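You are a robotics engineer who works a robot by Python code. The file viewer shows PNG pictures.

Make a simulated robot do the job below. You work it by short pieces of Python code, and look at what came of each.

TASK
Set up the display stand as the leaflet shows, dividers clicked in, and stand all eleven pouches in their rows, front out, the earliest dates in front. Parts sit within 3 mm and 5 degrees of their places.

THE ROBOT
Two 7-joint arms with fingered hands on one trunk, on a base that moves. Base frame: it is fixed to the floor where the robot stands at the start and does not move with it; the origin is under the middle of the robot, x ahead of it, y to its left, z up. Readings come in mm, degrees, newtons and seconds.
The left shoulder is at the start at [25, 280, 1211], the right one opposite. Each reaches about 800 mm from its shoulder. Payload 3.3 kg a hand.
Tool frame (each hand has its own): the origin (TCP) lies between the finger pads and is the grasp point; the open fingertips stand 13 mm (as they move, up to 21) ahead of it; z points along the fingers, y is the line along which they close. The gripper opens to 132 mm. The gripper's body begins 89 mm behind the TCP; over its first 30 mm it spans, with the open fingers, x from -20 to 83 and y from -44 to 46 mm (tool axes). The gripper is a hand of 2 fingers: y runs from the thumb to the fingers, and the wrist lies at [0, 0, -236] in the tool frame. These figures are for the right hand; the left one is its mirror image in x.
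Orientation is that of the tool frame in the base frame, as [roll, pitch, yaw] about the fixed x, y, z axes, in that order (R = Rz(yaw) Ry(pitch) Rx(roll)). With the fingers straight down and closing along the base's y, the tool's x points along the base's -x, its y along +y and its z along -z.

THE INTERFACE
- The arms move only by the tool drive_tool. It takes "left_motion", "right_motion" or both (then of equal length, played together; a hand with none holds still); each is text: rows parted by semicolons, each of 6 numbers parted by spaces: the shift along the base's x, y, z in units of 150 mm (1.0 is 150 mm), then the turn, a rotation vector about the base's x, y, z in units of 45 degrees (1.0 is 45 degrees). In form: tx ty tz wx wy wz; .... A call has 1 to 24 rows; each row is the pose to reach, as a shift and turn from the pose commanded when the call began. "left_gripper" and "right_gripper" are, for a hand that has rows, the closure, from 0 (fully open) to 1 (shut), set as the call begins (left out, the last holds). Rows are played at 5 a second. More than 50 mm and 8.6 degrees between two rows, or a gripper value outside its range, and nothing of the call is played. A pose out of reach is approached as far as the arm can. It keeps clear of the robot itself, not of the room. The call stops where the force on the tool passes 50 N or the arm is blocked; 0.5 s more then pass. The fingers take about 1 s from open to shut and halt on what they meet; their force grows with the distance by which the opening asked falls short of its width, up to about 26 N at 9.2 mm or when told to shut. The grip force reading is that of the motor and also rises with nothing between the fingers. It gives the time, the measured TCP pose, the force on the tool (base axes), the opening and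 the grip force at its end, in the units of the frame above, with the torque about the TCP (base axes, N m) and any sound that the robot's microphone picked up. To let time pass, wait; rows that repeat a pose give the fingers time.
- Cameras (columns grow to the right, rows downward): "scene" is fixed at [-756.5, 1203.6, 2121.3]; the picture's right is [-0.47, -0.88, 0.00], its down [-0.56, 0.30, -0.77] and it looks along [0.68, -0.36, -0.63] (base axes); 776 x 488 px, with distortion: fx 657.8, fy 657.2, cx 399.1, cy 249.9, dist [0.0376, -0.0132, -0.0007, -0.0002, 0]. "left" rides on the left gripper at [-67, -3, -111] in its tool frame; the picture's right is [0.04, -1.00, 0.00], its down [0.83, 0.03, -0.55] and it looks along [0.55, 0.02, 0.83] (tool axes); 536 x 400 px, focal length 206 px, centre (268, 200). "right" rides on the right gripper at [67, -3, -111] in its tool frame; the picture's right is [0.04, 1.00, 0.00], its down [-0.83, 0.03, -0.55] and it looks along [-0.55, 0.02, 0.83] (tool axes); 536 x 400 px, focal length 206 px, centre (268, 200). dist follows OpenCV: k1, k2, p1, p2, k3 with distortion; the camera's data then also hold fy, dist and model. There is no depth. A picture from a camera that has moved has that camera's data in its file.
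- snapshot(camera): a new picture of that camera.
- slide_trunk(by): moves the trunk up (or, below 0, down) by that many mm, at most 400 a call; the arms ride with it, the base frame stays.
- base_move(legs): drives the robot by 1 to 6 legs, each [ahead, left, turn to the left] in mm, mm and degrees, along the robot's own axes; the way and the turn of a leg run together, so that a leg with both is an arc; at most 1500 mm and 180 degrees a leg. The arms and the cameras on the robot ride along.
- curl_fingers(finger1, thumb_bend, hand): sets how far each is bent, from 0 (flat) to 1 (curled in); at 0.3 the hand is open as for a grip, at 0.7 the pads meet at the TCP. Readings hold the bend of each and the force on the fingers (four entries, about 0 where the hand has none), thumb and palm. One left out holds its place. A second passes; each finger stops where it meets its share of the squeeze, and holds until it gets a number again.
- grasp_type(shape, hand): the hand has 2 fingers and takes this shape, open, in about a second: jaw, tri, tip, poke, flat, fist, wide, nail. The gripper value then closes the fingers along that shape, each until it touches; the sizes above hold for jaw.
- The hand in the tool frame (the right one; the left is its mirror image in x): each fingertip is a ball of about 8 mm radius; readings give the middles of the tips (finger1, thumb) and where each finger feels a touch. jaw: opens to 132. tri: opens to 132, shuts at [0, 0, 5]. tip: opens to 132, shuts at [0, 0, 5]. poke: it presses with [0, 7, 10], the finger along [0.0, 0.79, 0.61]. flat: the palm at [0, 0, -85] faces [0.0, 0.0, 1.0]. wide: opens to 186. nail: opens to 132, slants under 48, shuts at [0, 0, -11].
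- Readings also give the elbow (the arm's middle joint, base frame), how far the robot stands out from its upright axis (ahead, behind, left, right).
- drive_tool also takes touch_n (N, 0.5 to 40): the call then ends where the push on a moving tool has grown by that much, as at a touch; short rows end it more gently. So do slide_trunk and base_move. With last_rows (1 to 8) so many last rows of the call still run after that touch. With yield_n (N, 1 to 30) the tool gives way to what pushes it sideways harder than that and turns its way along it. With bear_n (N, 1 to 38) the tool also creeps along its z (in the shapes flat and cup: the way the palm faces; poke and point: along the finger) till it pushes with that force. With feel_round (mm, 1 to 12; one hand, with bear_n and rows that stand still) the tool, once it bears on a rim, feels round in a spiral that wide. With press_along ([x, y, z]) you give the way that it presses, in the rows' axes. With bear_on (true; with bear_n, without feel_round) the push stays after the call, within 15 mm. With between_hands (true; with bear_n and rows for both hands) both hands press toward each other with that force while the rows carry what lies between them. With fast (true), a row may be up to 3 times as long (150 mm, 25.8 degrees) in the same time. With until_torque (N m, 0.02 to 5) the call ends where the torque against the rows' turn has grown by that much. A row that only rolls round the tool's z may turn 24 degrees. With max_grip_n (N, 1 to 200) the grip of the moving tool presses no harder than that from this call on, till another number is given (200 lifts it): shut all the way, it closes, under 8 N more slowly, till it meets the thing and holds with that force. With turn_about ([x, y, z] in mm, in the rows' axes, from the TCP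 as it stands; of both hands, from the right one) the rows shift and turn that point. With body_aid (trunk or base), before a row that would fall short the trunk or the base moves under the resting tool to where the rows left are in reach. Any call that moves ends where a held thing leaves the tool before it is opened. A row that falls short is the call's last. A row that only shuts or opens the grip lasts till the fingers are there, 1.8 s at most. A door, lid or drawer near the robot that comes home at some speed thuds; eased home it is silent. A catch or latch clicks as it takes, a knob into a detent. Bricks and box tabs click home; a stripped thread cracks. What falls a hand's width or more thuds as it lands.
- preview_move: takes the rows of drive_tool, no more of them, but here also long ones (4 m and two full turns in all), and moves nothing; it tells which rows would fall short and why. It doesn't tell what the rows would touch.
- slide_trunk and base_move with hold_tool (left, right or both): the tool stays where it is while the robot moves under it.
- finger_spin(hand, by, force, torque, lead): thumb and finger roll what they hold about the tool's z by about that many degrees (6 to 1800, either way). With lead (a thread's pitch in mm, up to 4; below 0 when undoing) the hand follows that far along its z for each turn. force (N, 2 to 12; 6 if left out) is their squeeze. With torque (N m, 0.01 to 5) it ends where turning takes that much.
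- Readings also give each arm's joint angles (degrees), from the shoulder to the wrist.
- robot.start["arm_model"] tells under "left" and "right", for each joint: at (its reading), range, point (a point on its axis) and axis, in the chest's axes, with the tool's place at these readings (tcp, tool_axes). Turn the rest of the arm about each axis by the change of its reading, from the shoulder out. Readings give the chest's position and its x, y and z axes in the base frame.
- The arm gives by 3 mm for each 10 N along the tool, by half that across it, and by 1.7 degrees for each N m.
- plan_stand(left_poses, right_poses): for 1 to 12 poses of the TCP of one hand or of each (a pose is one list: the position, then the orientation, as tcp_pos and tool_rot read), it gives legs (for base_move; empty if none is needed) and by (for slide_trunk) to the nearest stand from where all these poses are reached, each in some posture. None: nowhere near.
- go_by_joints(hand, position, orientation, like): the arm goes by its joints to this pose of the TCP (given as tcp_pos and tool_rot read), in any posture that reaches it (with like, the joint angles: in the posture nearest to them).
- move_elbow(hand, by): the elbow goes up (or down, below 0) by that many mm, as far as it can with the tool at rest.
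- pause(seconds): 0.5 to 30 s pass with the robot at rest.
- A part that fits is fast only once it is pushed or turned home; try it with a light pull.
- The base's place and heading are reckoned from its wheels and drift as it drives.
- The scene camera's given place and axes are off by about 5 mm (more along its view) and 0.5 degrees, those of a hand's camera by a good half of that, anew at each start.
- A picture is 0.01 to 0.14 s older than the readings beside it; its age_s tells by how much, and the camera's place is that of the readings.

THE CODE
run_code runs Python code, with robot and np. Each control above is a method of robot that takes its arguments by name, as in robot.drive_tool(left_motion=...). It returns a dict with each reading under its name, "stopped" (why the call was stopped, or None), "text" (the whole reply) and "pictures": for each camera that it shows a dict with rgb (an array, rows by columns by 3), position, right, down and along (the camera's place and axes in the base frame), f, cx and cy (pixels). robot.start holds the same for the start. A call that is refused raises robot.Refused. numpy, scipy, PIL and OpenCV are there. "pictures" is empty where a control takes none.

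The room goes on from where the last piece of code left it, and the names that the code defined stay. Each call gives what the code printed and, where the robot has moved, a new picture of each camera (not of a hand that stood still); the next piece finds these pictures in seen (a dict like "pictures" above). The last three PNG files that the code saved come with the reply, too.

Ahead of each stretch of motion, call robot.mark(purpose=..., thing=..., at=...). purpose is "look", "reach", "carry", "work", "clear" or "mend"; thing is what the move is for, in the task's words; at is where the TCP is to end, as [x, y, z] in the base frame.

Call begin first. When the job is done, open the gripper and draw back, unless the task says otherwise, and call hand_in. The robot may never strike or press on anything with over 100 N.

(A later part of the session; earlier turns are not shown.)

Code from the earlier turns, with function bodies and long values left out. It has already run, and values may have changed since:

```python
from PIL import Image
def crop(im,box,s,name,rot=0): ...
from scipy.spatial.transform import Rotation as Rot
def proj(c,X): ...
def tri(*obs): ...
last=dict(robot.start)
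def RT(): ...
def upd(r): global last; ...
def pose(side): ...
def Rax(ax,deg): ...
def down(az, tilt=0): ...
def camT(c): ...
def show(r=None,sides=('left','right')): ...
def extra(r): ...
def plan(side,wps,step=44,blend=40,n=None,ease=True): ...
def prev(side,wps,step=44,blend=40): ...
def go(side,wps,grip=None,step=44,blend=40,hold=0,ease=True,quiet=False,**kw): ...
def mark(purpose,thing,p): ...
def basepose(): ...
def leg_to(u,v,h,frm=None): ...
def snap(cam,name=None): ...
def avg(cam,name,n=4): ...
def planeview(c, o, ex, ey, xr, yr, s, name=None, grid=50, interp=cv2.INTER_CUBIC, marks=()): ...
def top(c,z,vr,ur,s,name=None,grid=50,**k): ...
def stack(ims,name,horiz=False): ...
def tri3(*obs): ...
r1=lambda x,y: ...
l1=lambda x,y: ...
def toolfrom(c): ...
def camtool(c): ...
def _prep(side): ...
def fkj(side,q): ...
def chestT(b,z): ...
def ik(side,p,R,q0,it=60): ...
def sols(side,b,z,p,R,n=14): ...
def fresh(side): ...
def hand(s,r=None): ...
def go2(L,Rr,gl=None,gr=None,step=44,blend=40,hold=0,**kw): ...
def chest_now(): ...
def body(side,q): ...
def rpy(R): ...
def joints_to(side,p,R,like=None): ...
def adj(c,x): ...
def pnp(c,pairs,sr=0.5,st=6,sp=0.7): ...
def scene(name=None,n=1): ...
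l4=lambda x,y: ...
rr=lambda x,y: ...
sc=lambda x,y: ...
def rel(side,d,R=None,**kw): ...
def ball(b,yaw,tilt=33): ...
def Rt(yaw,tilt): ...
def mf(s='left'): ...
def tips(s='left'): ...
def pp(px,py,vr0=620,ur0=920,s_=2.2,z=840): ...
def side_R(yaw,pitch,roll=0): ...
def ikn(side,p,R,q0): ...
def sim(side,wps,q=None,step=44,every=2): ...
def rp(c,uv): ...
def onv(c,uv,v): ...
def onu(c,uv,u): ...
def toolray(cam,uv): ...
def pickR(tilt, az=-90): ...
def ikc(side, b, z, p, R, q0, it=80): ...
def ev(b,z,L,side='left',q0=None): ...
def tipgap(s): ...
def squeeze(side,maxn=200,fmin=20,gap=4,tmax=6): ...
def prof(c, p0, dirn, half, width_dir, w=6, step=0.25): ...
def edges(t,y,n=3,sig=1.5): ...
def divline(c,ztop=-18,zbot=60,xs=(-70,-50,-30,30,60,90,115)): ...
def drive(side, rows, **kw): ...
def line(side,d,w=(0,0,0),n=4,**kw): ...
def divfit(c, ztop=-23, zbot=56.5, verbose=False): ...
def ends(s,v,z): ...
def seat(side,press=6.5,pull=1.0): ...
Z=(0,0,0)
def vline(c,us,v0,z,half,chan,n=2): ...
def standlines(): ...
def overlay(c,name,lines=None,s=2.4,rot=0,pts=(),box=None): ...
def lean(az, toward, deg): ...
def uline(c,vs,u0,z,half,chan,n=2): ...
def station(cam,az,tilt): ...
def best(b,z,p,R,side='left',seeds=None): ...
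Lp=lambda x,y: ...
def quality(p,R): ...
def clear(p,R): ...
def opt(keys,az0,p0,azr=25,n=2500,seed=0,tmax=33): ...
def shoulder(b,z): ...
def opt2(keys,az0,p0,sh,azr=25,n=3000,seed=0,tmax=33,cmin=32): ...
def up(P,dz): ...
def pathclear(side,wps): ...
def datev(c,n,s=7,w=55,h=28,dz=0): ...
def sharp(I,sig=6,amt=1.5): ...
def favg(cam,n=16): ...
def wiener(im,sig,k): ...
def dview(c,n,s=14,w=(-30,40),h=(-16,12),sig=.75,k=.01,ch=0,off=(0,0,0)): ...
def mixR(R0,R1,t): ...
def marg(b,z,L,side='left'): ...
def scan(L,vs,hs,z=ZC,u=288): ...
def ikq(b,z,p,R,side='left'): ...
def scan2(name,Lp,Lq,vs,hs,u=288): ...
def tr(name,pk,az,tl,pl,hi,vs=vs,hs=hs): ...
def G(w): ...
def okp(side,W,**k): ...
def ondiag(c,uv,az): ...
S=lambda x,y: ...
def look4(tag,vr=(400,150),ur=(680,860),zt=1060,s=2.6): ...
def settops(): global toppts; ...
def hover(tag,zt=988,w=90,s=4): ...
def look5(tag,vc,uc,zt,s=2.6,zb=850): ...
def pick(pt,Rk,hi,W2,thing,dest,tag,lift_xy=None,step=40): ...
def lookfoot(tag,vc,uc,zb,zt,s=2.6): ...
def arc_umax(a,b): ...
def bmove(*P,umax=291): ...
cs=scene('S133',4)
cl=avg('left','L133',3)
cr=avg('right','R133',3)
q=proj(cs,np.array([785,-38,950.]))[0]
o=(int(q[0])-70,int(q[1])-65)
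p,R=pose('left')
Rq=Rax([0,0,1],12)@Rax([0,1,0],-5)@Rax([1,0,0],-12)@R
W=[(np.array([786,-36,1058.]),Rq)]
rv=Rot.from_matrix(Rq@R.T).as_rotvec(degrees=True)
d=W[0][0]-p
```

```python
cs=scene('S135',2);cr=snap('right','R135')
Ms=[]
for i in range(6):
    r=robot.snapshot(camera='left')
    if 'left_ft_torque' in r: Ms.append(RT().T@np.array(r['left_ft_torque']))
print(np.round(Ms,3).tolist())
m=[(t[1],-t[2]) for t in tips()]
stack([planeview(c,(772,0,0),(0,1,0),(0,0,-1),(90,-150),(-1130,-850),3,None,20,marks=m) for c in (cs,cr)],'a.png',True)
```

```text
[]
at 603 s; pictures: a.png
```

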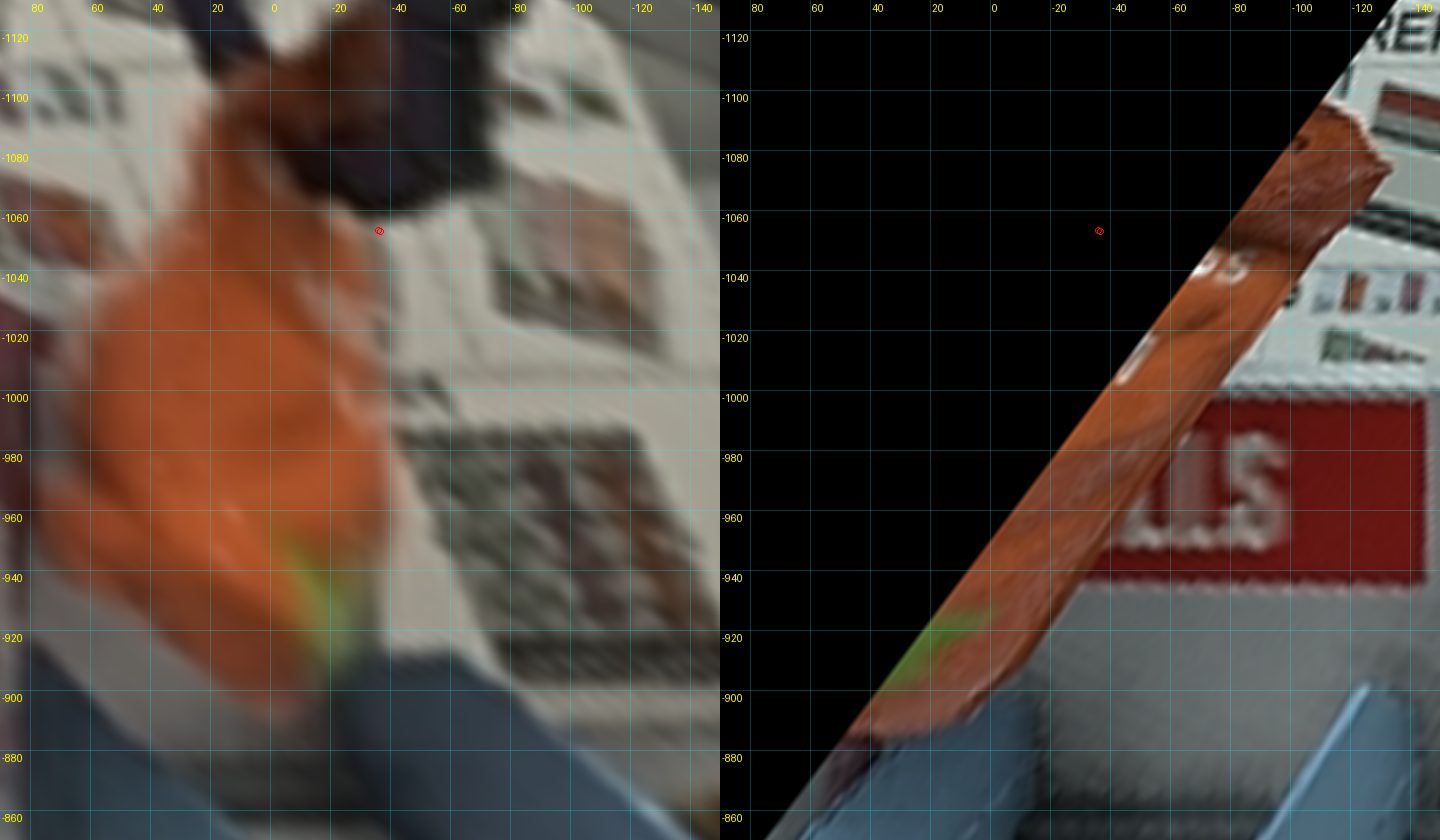

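```python
r=upd(robot.pause(seconds=0.5));print(last['clock'],mf('left'),np.round(RT().T@np.array(last['left_ft_torque']),3).tolist(),last['left_fingertips'],last['left_bend'])
lookfoot('136',-38,785,900,1110)
```

```text
605.4 [ 0.4 -0.1 -4.8] [-0.139, -0.071, 0.01] [[0.3, 0.9, 2.9], [-0.7, -5.1, 6.1]] [0.73, 0.7]
cam [ 773.2   38.8 1163. ] [ 276.5 -401.1 1329.1]
at 606 s; pictures: scene, a.png, b.png
```

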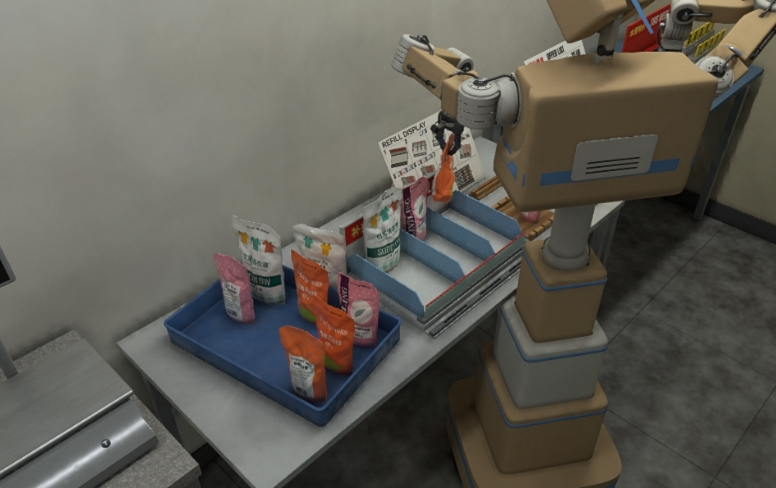

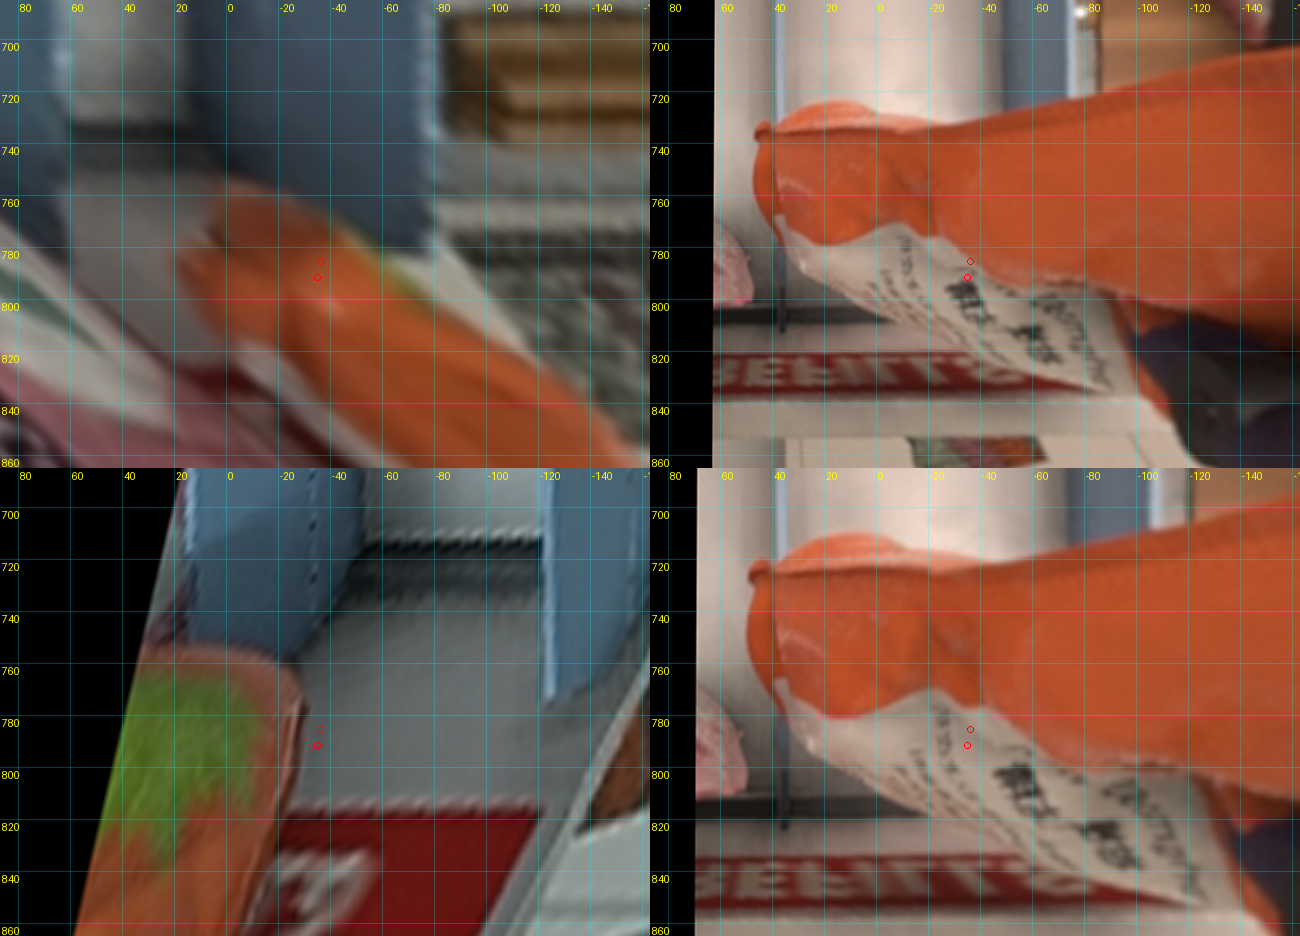

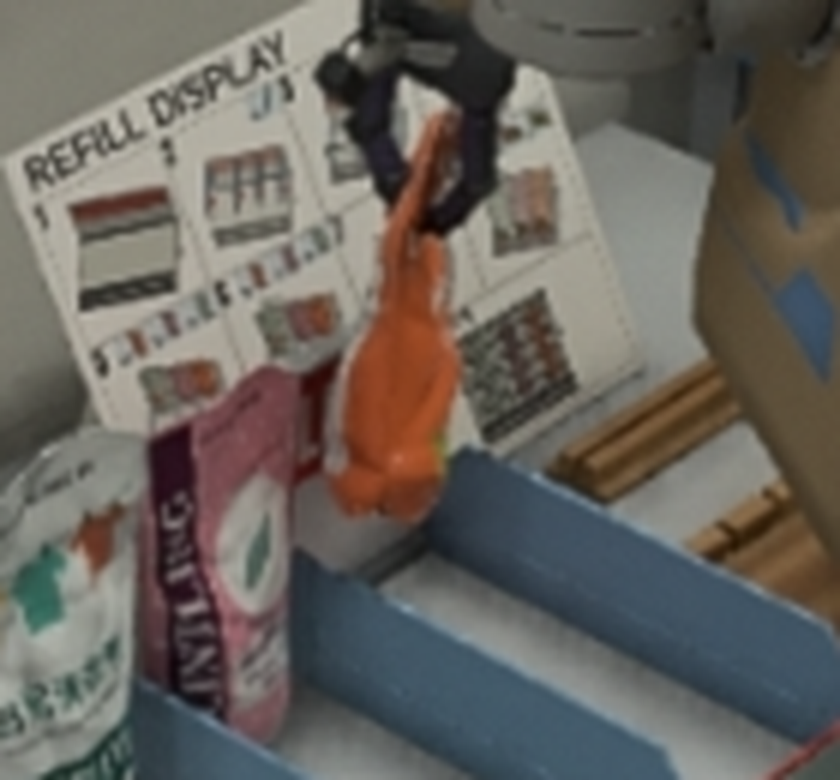

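```python
p,R=pose('left')
Rq=Rax([0,0,1],-14)@R
r=go('left',[(np.array([762,-78,1052.]),Rq)],step=14,hold=1,quiet=True)
cs=scene('S137a');cl=snap('left','L137a')
print(last['clock'],np.round(RT().T@np.array(last['left_ft_torque']),3).tolist(),last['left_fingertips'])
A=top(cl,930,(87,-163),(660,860),2.6,None,20);B=Image.fromarray(cs['rgb']).crop((410,130,490,240)).resize((640,880),Image.LANCZOS)
C=top(snap('right','R137a'),890,(87,-163),(660,860),2.6,None,20)
stack([stack([A,C],'a.png'),B],'a.png',True)
```

```text
>> left joints allow a turn about the tool's z of: [190.0, -180.0]
  >> stops so far: 2
610.1 [-0.149, -0.004, 0.02] [[0.3, 0.9, 2.9], [-0.5, -6.5, 6.4]]
at 611 s; pictures: scene, left, a.png
```

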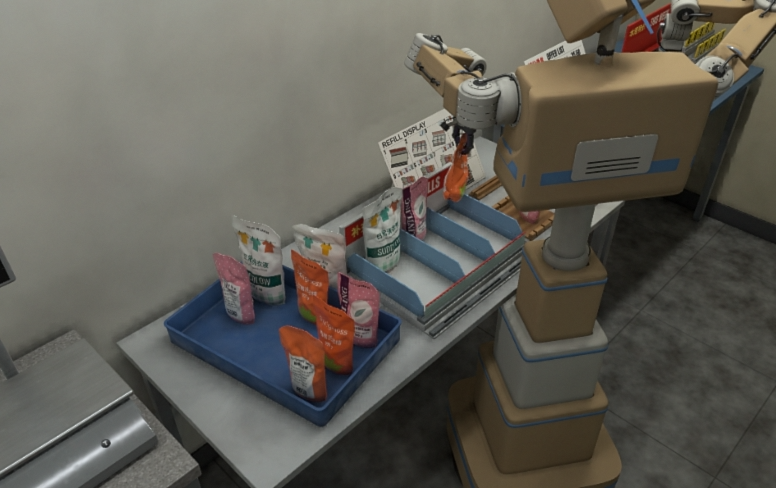

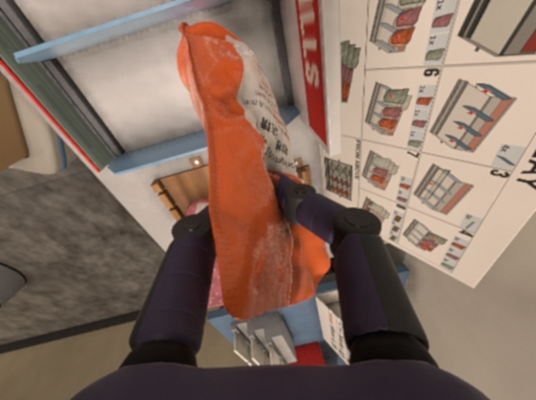

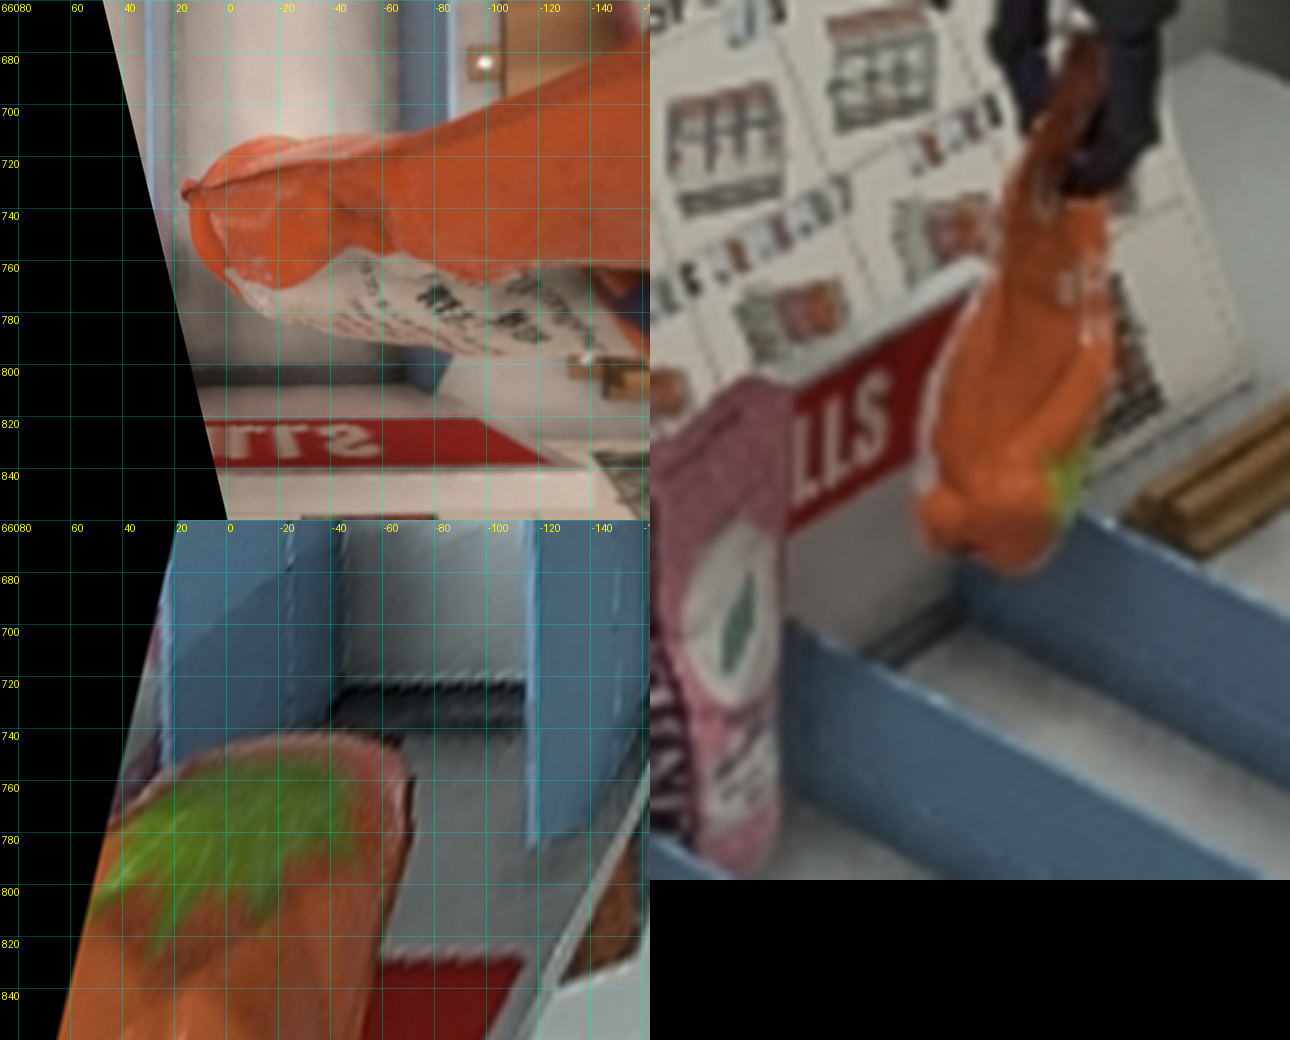

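```python
p,R=pose('left')
Rq=Rax([0,0,1],-14)@Rax([1,0,0],-6)@R
rv=Rot.from_matrix(Rq@R.T).as_rotvec(degrees=True);d=np.array([770,-72,988.])-p
print(okp('left',[(p+d,Rq)]))
r=drive('left',[(d*t,rv*t) for t in np.linspace(0,1,11)[1:]],touch_n=3.5)
cs=scene('S138a');cl=snap('left','L138a')
print(last['clock'],np.round(RT().T@np.array(last['left_ft_torque']),3).tolist(),last['left_fingertips'])
A=top(cl,865,(87,-163),(660,860),2.6,None,20);B=Image.fromarray(cs['rgb']).crop((410,130,490,240)).resize((640,880),Image.LANCZOS)
C=top(snap('right','R138a'),830,(87,-163),(660,860),2.6,None,20)
stack([stack([A,C],'a.png'),B],'a.png',True)
```

```text
3 rows: every row is in reach
left fingertips at the last pose, as now bent (base frame): [[755.0, 169.0, 985.0], [761.0, 168.0, 983.0]]
True
  >> left joints allow a turn about the tool's z of: [160.0, -240.0]
  >> stops so far: 2
t 616.8 stopped: None {}
left p [770.6 -71.6 986.7] z [0.047, -0.224, -0.974] x [-0.442, -0.879, 0.181] F [-0.4 -1.2 -4.4] M [-0.09, -0.03, 0.02] w 0.1 gf 25.9 
   q [84.9, 20.5, -121.9, 78.8, -43.2, -2.6, -20.7] elbow [ 740.7  168.5 1400.4]
616.8 [-0.095, -0.032, 0.02] [[-0.6, 0.6, 2.9], [-0.5, -6.5, 6.4]]
at 617 s; pictures: scene, left, a.png
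```

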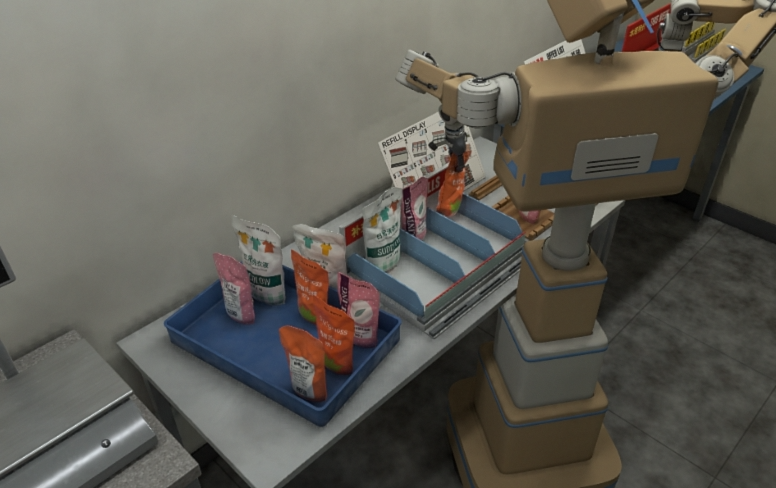

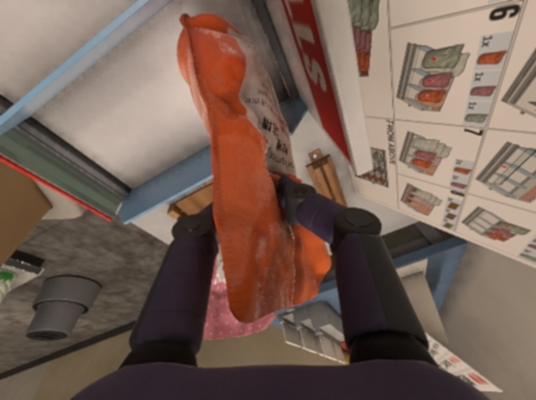

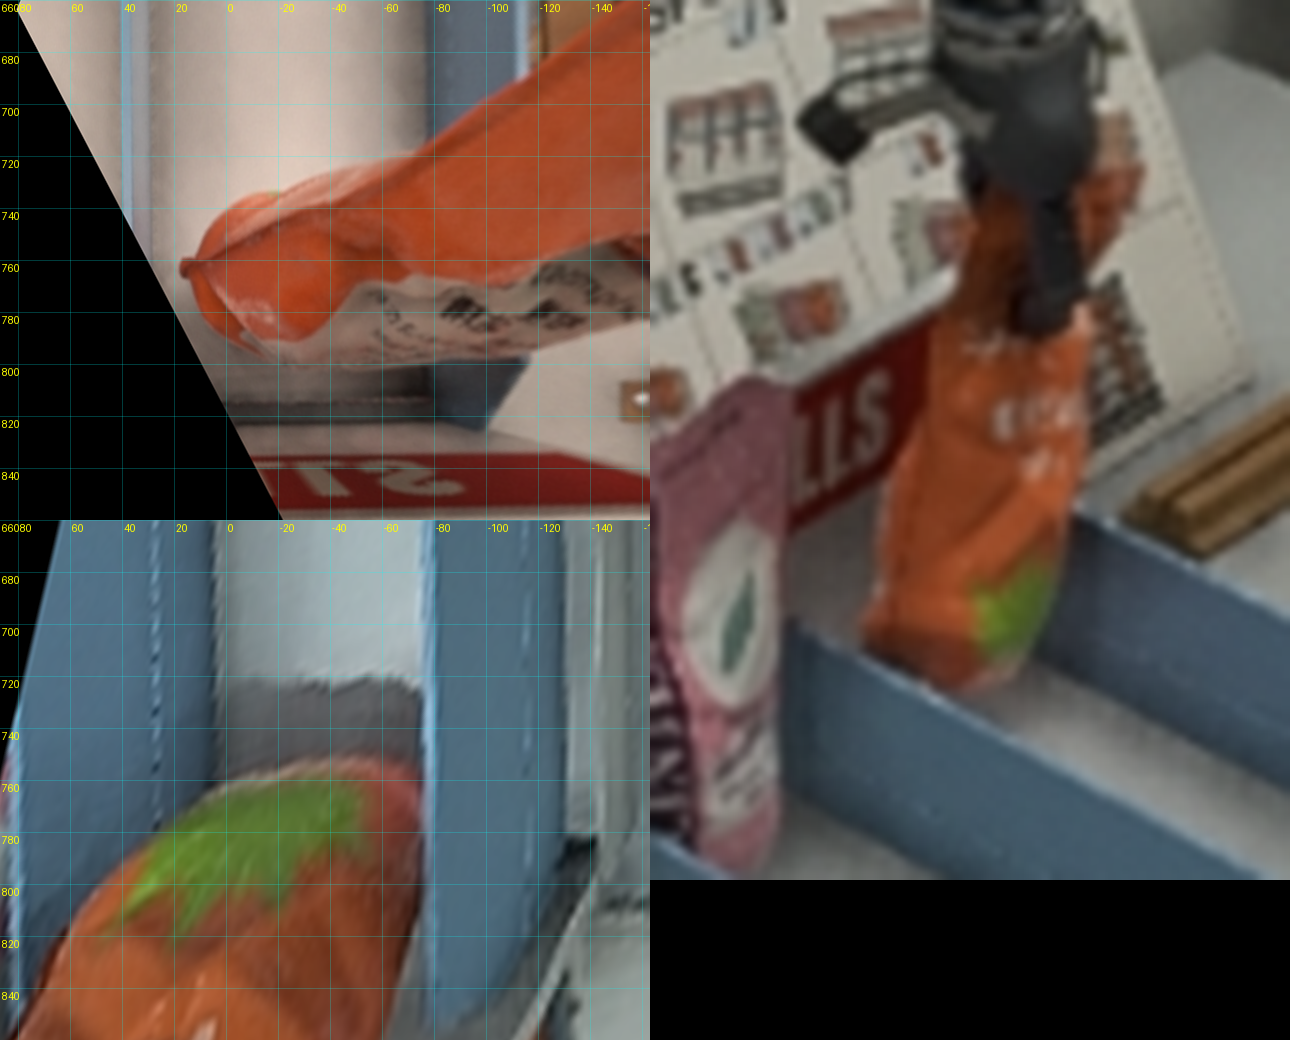

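```python
r=drive('left',[((min(14,3.5*i),min(3,i),-4*i),Z) for i in range(1,12)],touch_n=2.2)
print(last['clock'],np.round(RT().T@np.array(last['left_ft_torque']),3).tolist(),last['left_fingertips'])
def lk(tag):
    cs=scene('S'+tag);cl=snap('left','L'+tag)
    A=top(cl,835,(87,-163),(660,860),2.6,None,20);B=Image.fromarray(cs['rgb']).crop((410,130,490,240)).resize((640,880),Image.LANCZOS)
    C=top(snap('right','R'+tag),800,(87,-163),(660,860),2.6,None,20)
    stack([stack([A,C],'a.png'),B],'a.png',True)
if r['stopped']:
    r=drive('left',[((0,30*t,-5*t),(7*t,0,0)) for t in np.linspace(0,1,8)[1:]]+[((0,30,-5),(7,0,0))]*2)
    print(mf('left'),np.round(RT().T@np.array(last['left_ft_torque']),3).tolist(),last['left_fingertips'])
lk('139')
```

```text
>> left joints allow a turn about the tool's z of: [160.0, -350.0]
  >> stops so far: 2
  >> stopped in row 11 (left hand): the force on the tool changed by as much as was asked; the commanded pose now lies on the row's line, as far along as the tool got
t 622.4 stopped: stopped in row 11 (left hand): the force on the tool changed by as much as was asked; the commanded pose now lies on the row's line, as far along as the tool got {}
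left p [783.5 -69.  954.8] z [0.047, -0.224, -0.974] x [-0.442, -0.879, 0.181] F [-0.  -0.1 -2.5] M [-0.11, -0.06, -0.03] w 0.1 gf 26.1 
   q [80.0, 18.6, -123.2, 69.7, -39.5, -0.2, -25.4] elbow [ 732.4  158.7 1376.5]
622.4 [-0.113, -0.058, -0.03] [[-0.6, 0.6, 2.9], [-0.5, -6.5, 6.4]]
  >> left joints allow a turn about the tool's z of: [160.0, -360.0]
  >> stops so far: 2
t 624.3 stopped: None {}
left p [783.4 -40.2 950.4] z [0.047, -0.106, -0.993] x [-0.44, -0.895, 0.075] F [-0.4  0.1 -1.9] M [-0.21, 0.0, 0.02] w 0.1 gf 26.4 
   q [80.7, 17.0, -124.9, 68.4, -45.3, 1.4, -24.4] elbow [ 729.4  152.7 1376.5]
[-0.4 -0.3 -2. ] [-0.209, 0.005, 0.02] [[0.2, 0.2, 2.5], [-0.5, -6.5, 6.4]]
at 625 s; pictures: scene, left, a.png
```

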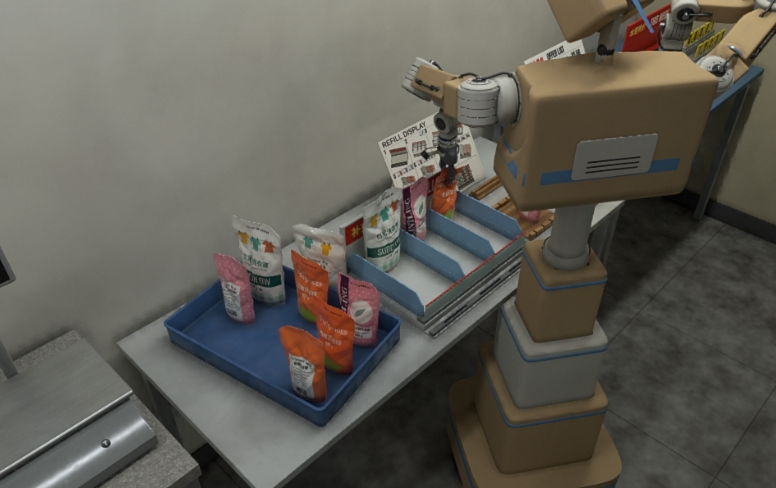

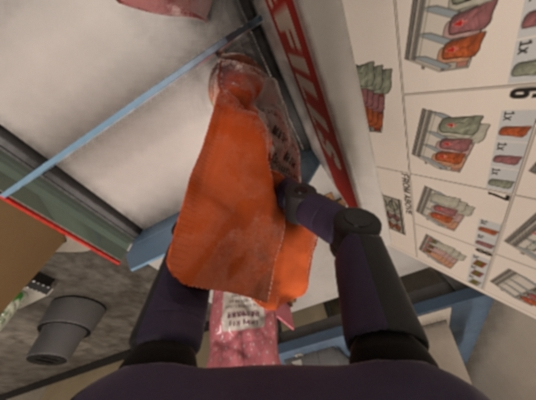

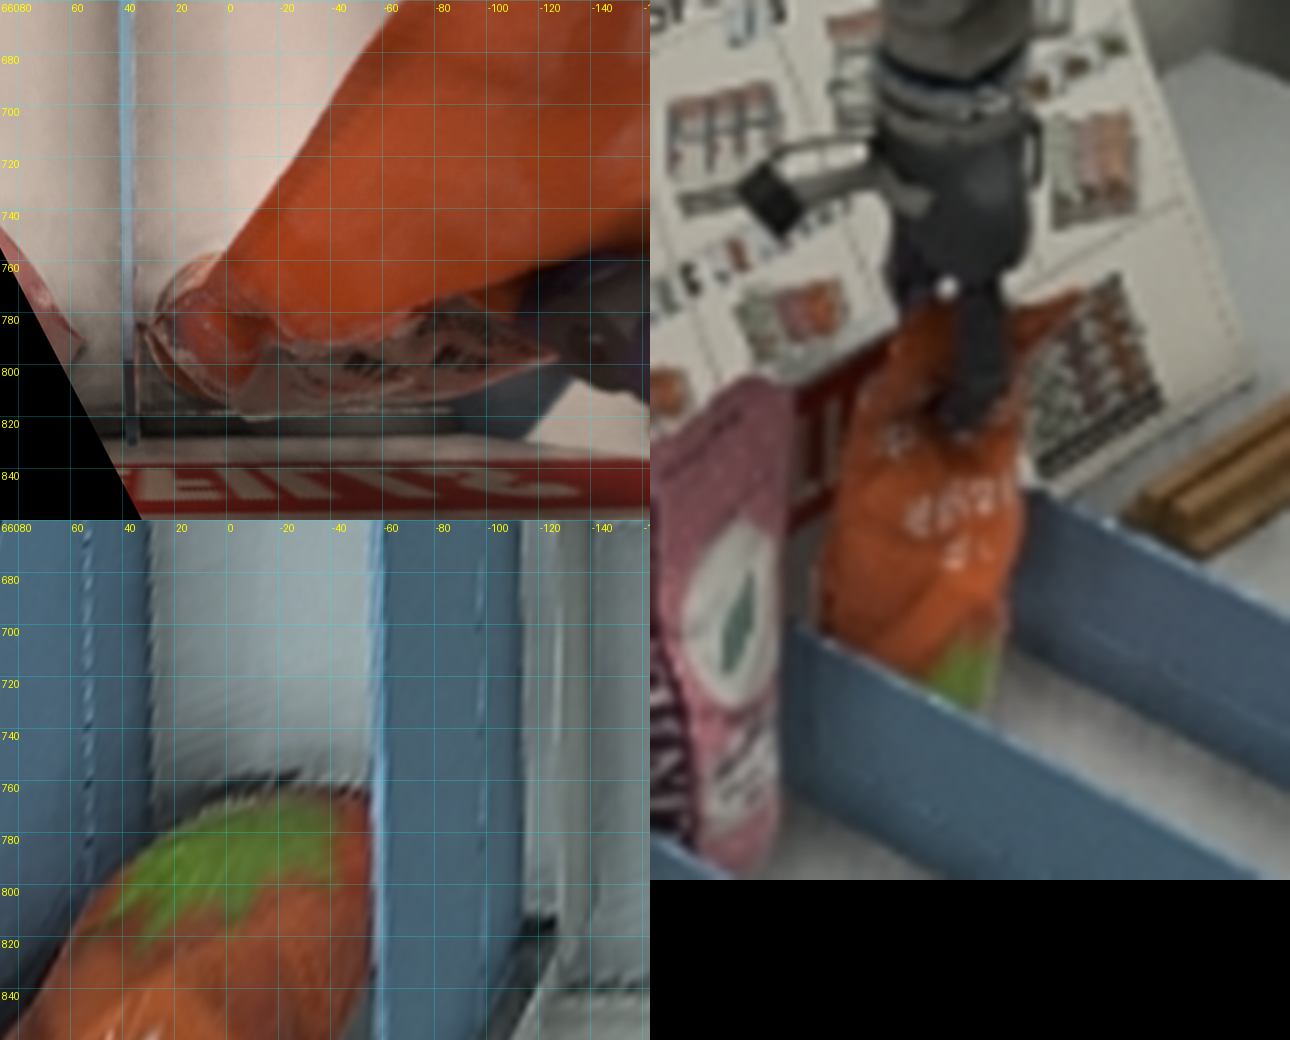

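```python
mark('clear','orange pouch dated 26 NOV 29',[783,-40,1060])
r=drive('left',[((0,0,0),Z),((-1,0,1),(0,0,3)),((-2,0,2),(0,0,7)),((-2,0,3),(0,0,11)),((-2,0,3),(0,0,13)),((-2,0,3),(0,0,13)),((-2,0,3),(0,0,13))],left_gripper=G(48))
print(mf('left'),np.round(RT().T@np.array(last['left_ft_torque']),3).tolist(),last['left_fingertips'])
lk('140')
```

```text
>> left joints allow a turn about the tool's z of: [170.0, -360.0]
  >> stops so far: 2
t 628.7 stopped: None {}
left p [782.  -38.7 951.5] z [0.075, -0.092, -0.993] x [-0.228, -0.971, 0.073] F [ 1.   0.5 -2.4] M [-0.08, -0.11, 0.0] w 48.1 gf 0.1 
   q [79.4, 17.2, -121.0, 69.2, -49.3, -2.7, -12.2] elbow [ 729.9  153.1 1372.3]
[ 0.6  0.1 -0.5] [-0.078, -0.111, 0.0] [[0.8, 31.5, 5.3], [0.4, -33.1, 4.8]]
at 629 s; pictures: scene, left, a.png
```

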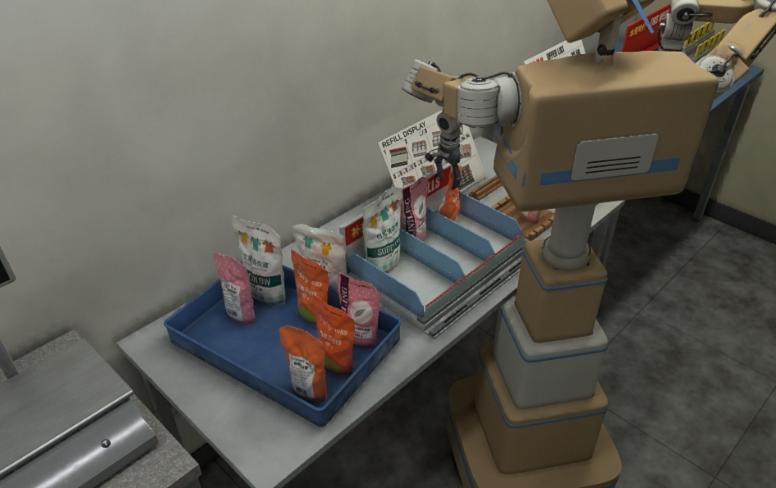

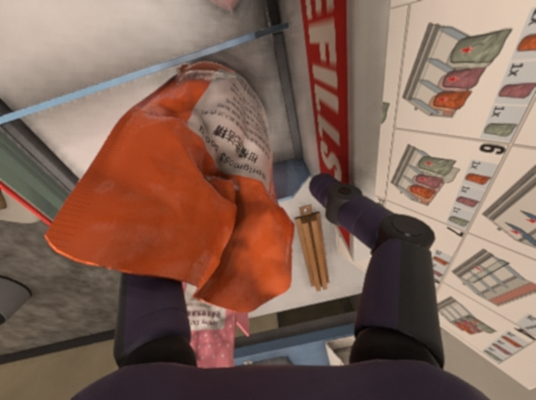

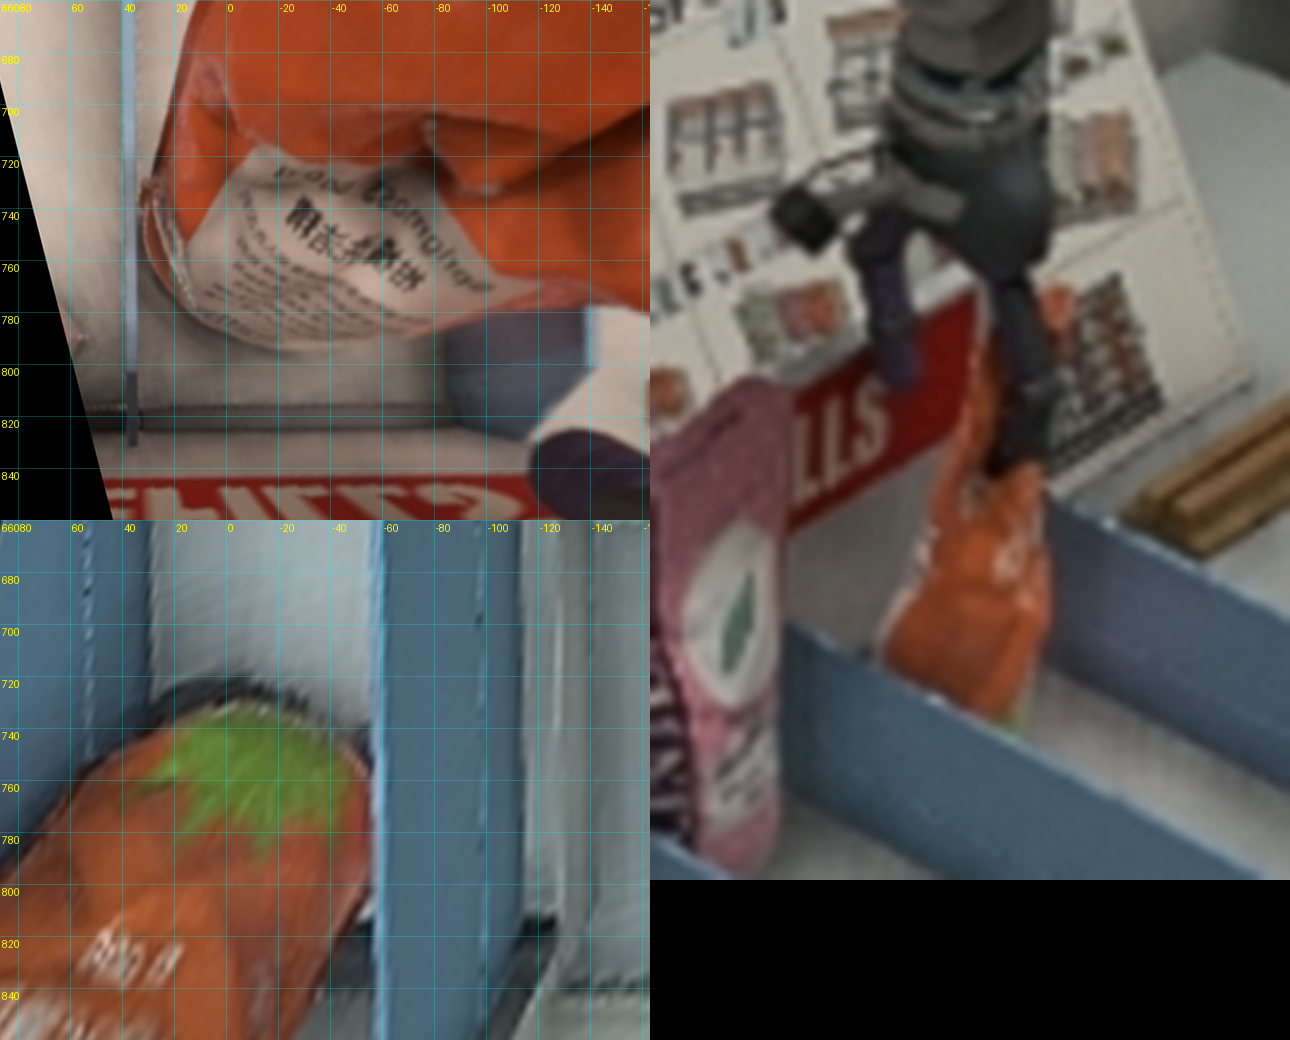

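```python
r=upd(robot.pause(seconds=1.0));print(last['clock'],mf('left'),np.round(RT().T@np.array(last['left_ft_torque']),3).tolist(),last['left_fingertips'],last['left_finger forces'],tips())
cs=scene('S141',3);cl=avg('left','L141',2);cr=avg('right','R141',2)
Image.fromarray(cl['rgb']).resize((1340,1000),Image.LANCZOS).save('a.png')
overlay(cs,'b.png',lines=[],s=11,box=(415,140,485,235),pts=tips())
overlay(cr,'c.png',lines=[],s=9,box=(446,150,536,270),pts=tips())
```

```text
632.6 [0.3 0.3 0.3] [-0.012, -0.07, -0.03] [[-0.1, 30.6, 5.1], [0.4, -33.1, 4.8]] [0.1, 0.1, 0.0, 0.0, 0.0, 0.1] [array([752.8, -32.2, 943.9]), array([814.6, -46.7, 950.1])]
at 634 s; pictures: scene, a.png, b.png, c.png
```

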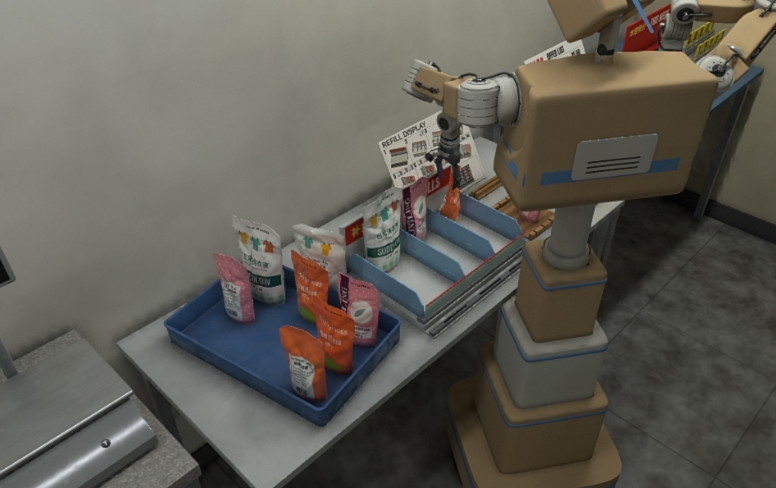

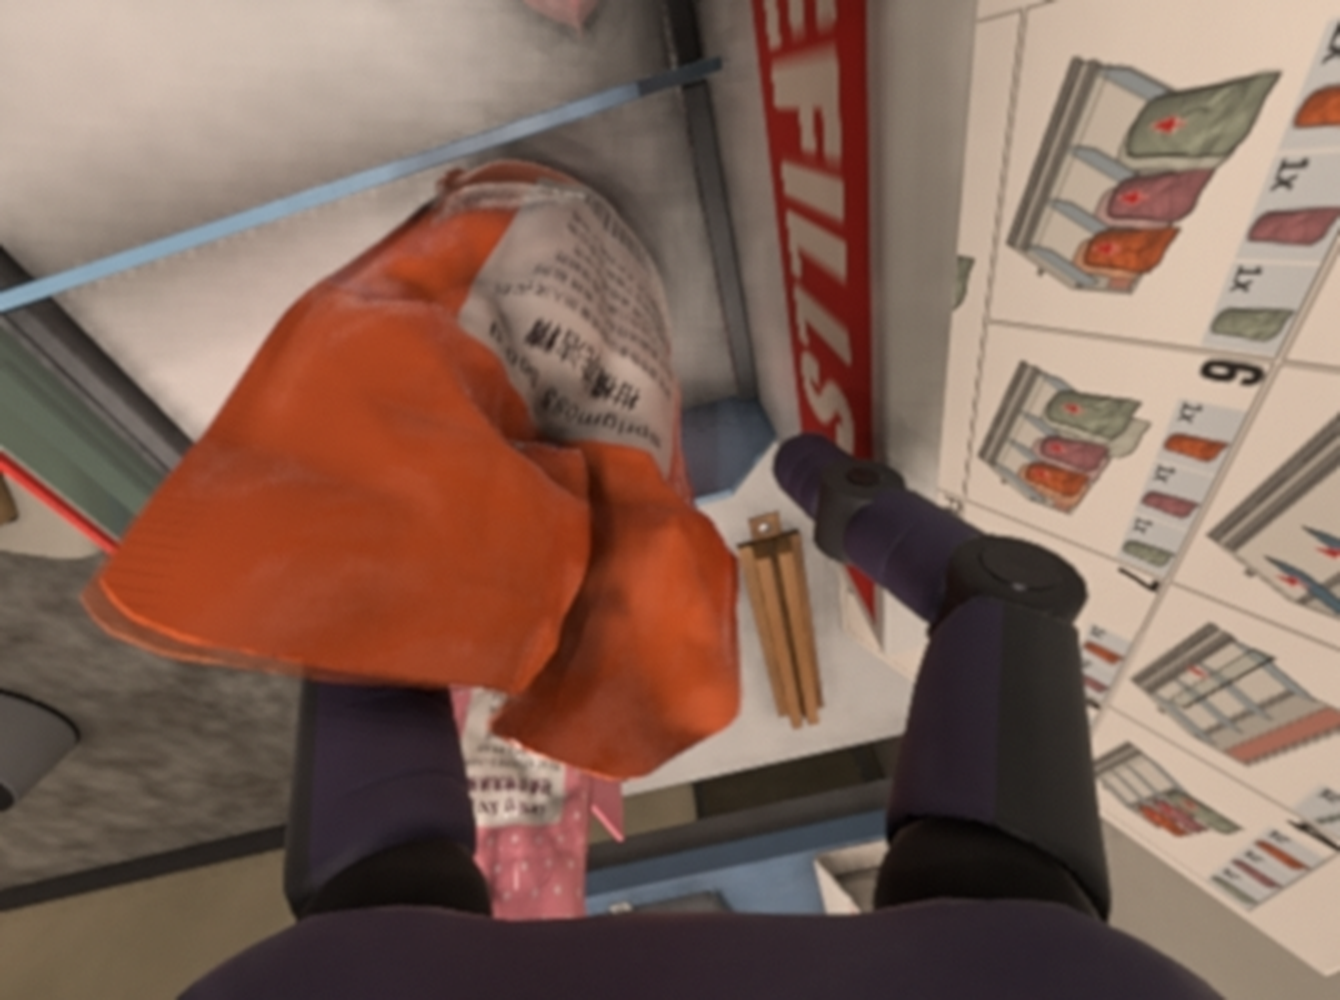

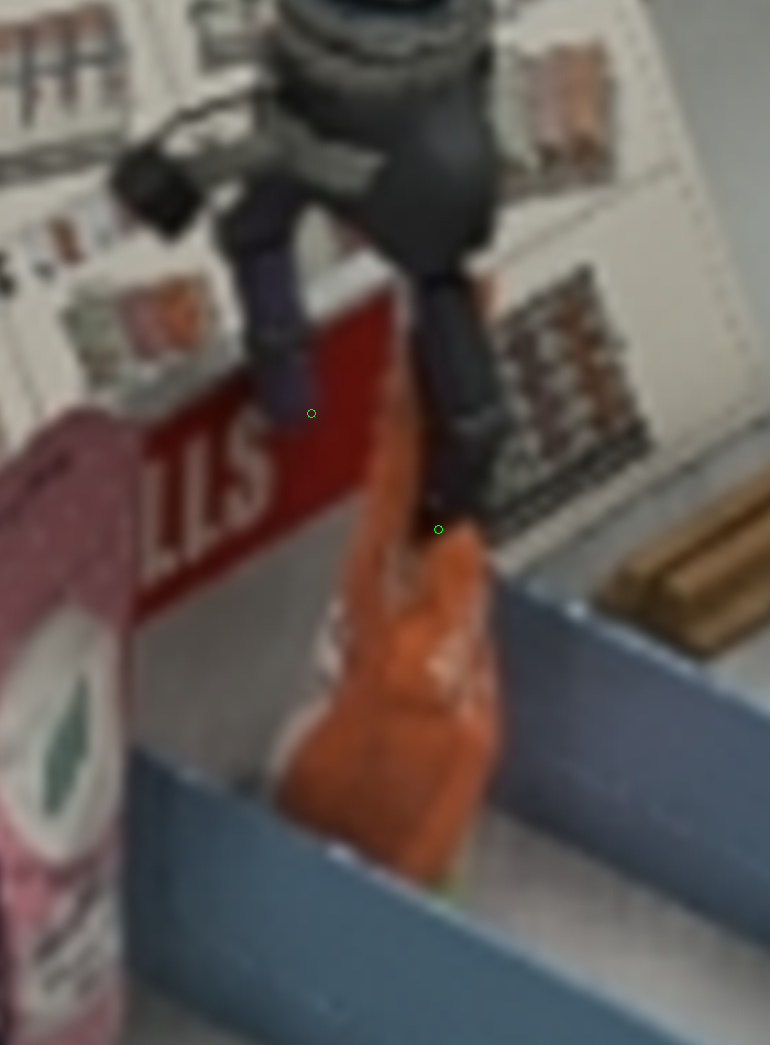

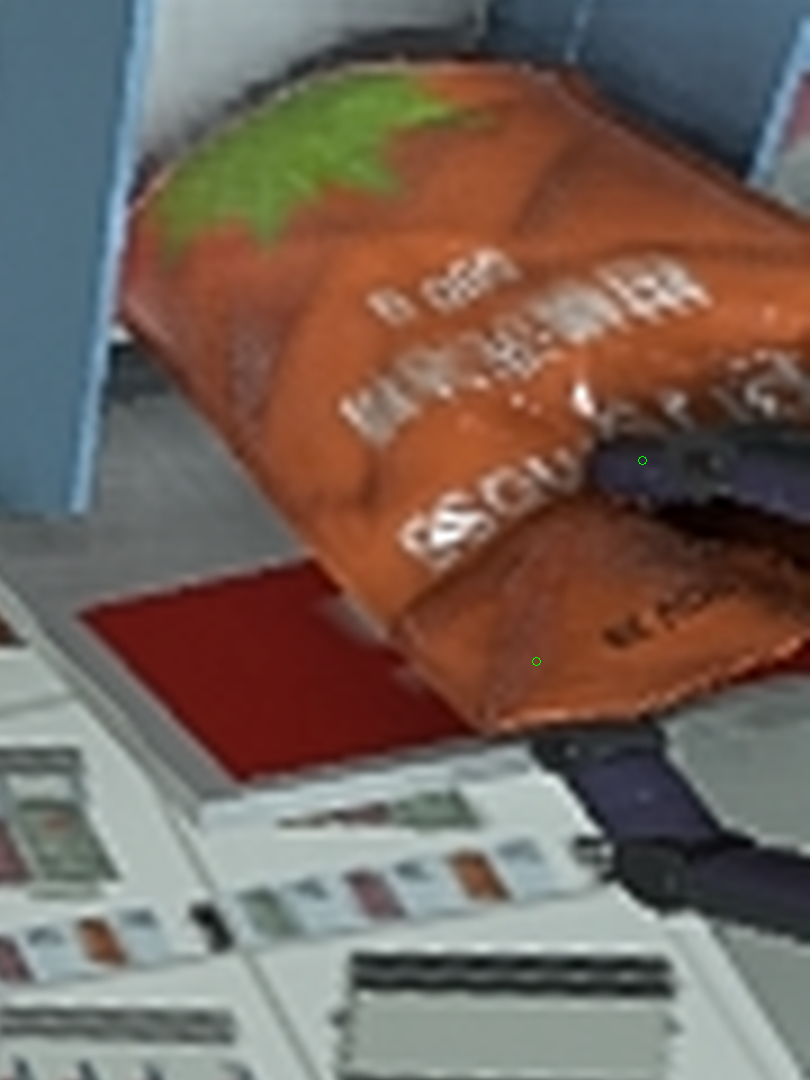

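```python
mark('mend','orange pouch dated 26 NOV 29',[790,-40,975])
r=drive('left',[((1.2*i,0,3.5*i),Z) for i in range(1,7)]+[((7.2,0,21),Z)]*3)
print(last['clock'],mf('left'),np.round(RT().T@np.array(last['left_ft_torque']),3).tolist(),last['left_fingertips'],tips())
def lk2(tag):
    cs=scene('S'+tag);cl=snap('left','L'+tag);cr=snap('right','R'+tag)
    A=overlay(cs,None,lines=[],s=9,box=(415,140,485,235),pts=tips());B=overlay(cr,None,lines=[],s=7,box=(446,150,536,272),pts=tips())
    stack([A,B],'a.png',True)
lk2('142')
```

```text
>> left joints allow a turn about the tool's z of: [170.0, -360.0]
  >> stops so far: 2
t 635.6 stopped: None {}
left p [789.1 -40.  972.3] z [0.081, -0.089, -0.993] x [-0.228, -0.971, 0.068] F [-0.2 -0.7 -6.4] M [-0.09, -0.2, 0.01] w 48.0 gf 0.1 
   q [82.1, 18.5, -120.1, 71.6, -51.6, -2.3, -11.7] elbow [ 734.7  159.7 1384.6]
635.6 [ 0.2  0.1 -5.5] [-0.087, -0.203, 0.01] [[-0.1, 31.5, 4.6], [0.4, -33.1, 4.8]] [array([758.9, -33.4, 964.6]), array([821.5, -48.1, 970.8])]
at 636 s; pictures: scene, left, a.png
```

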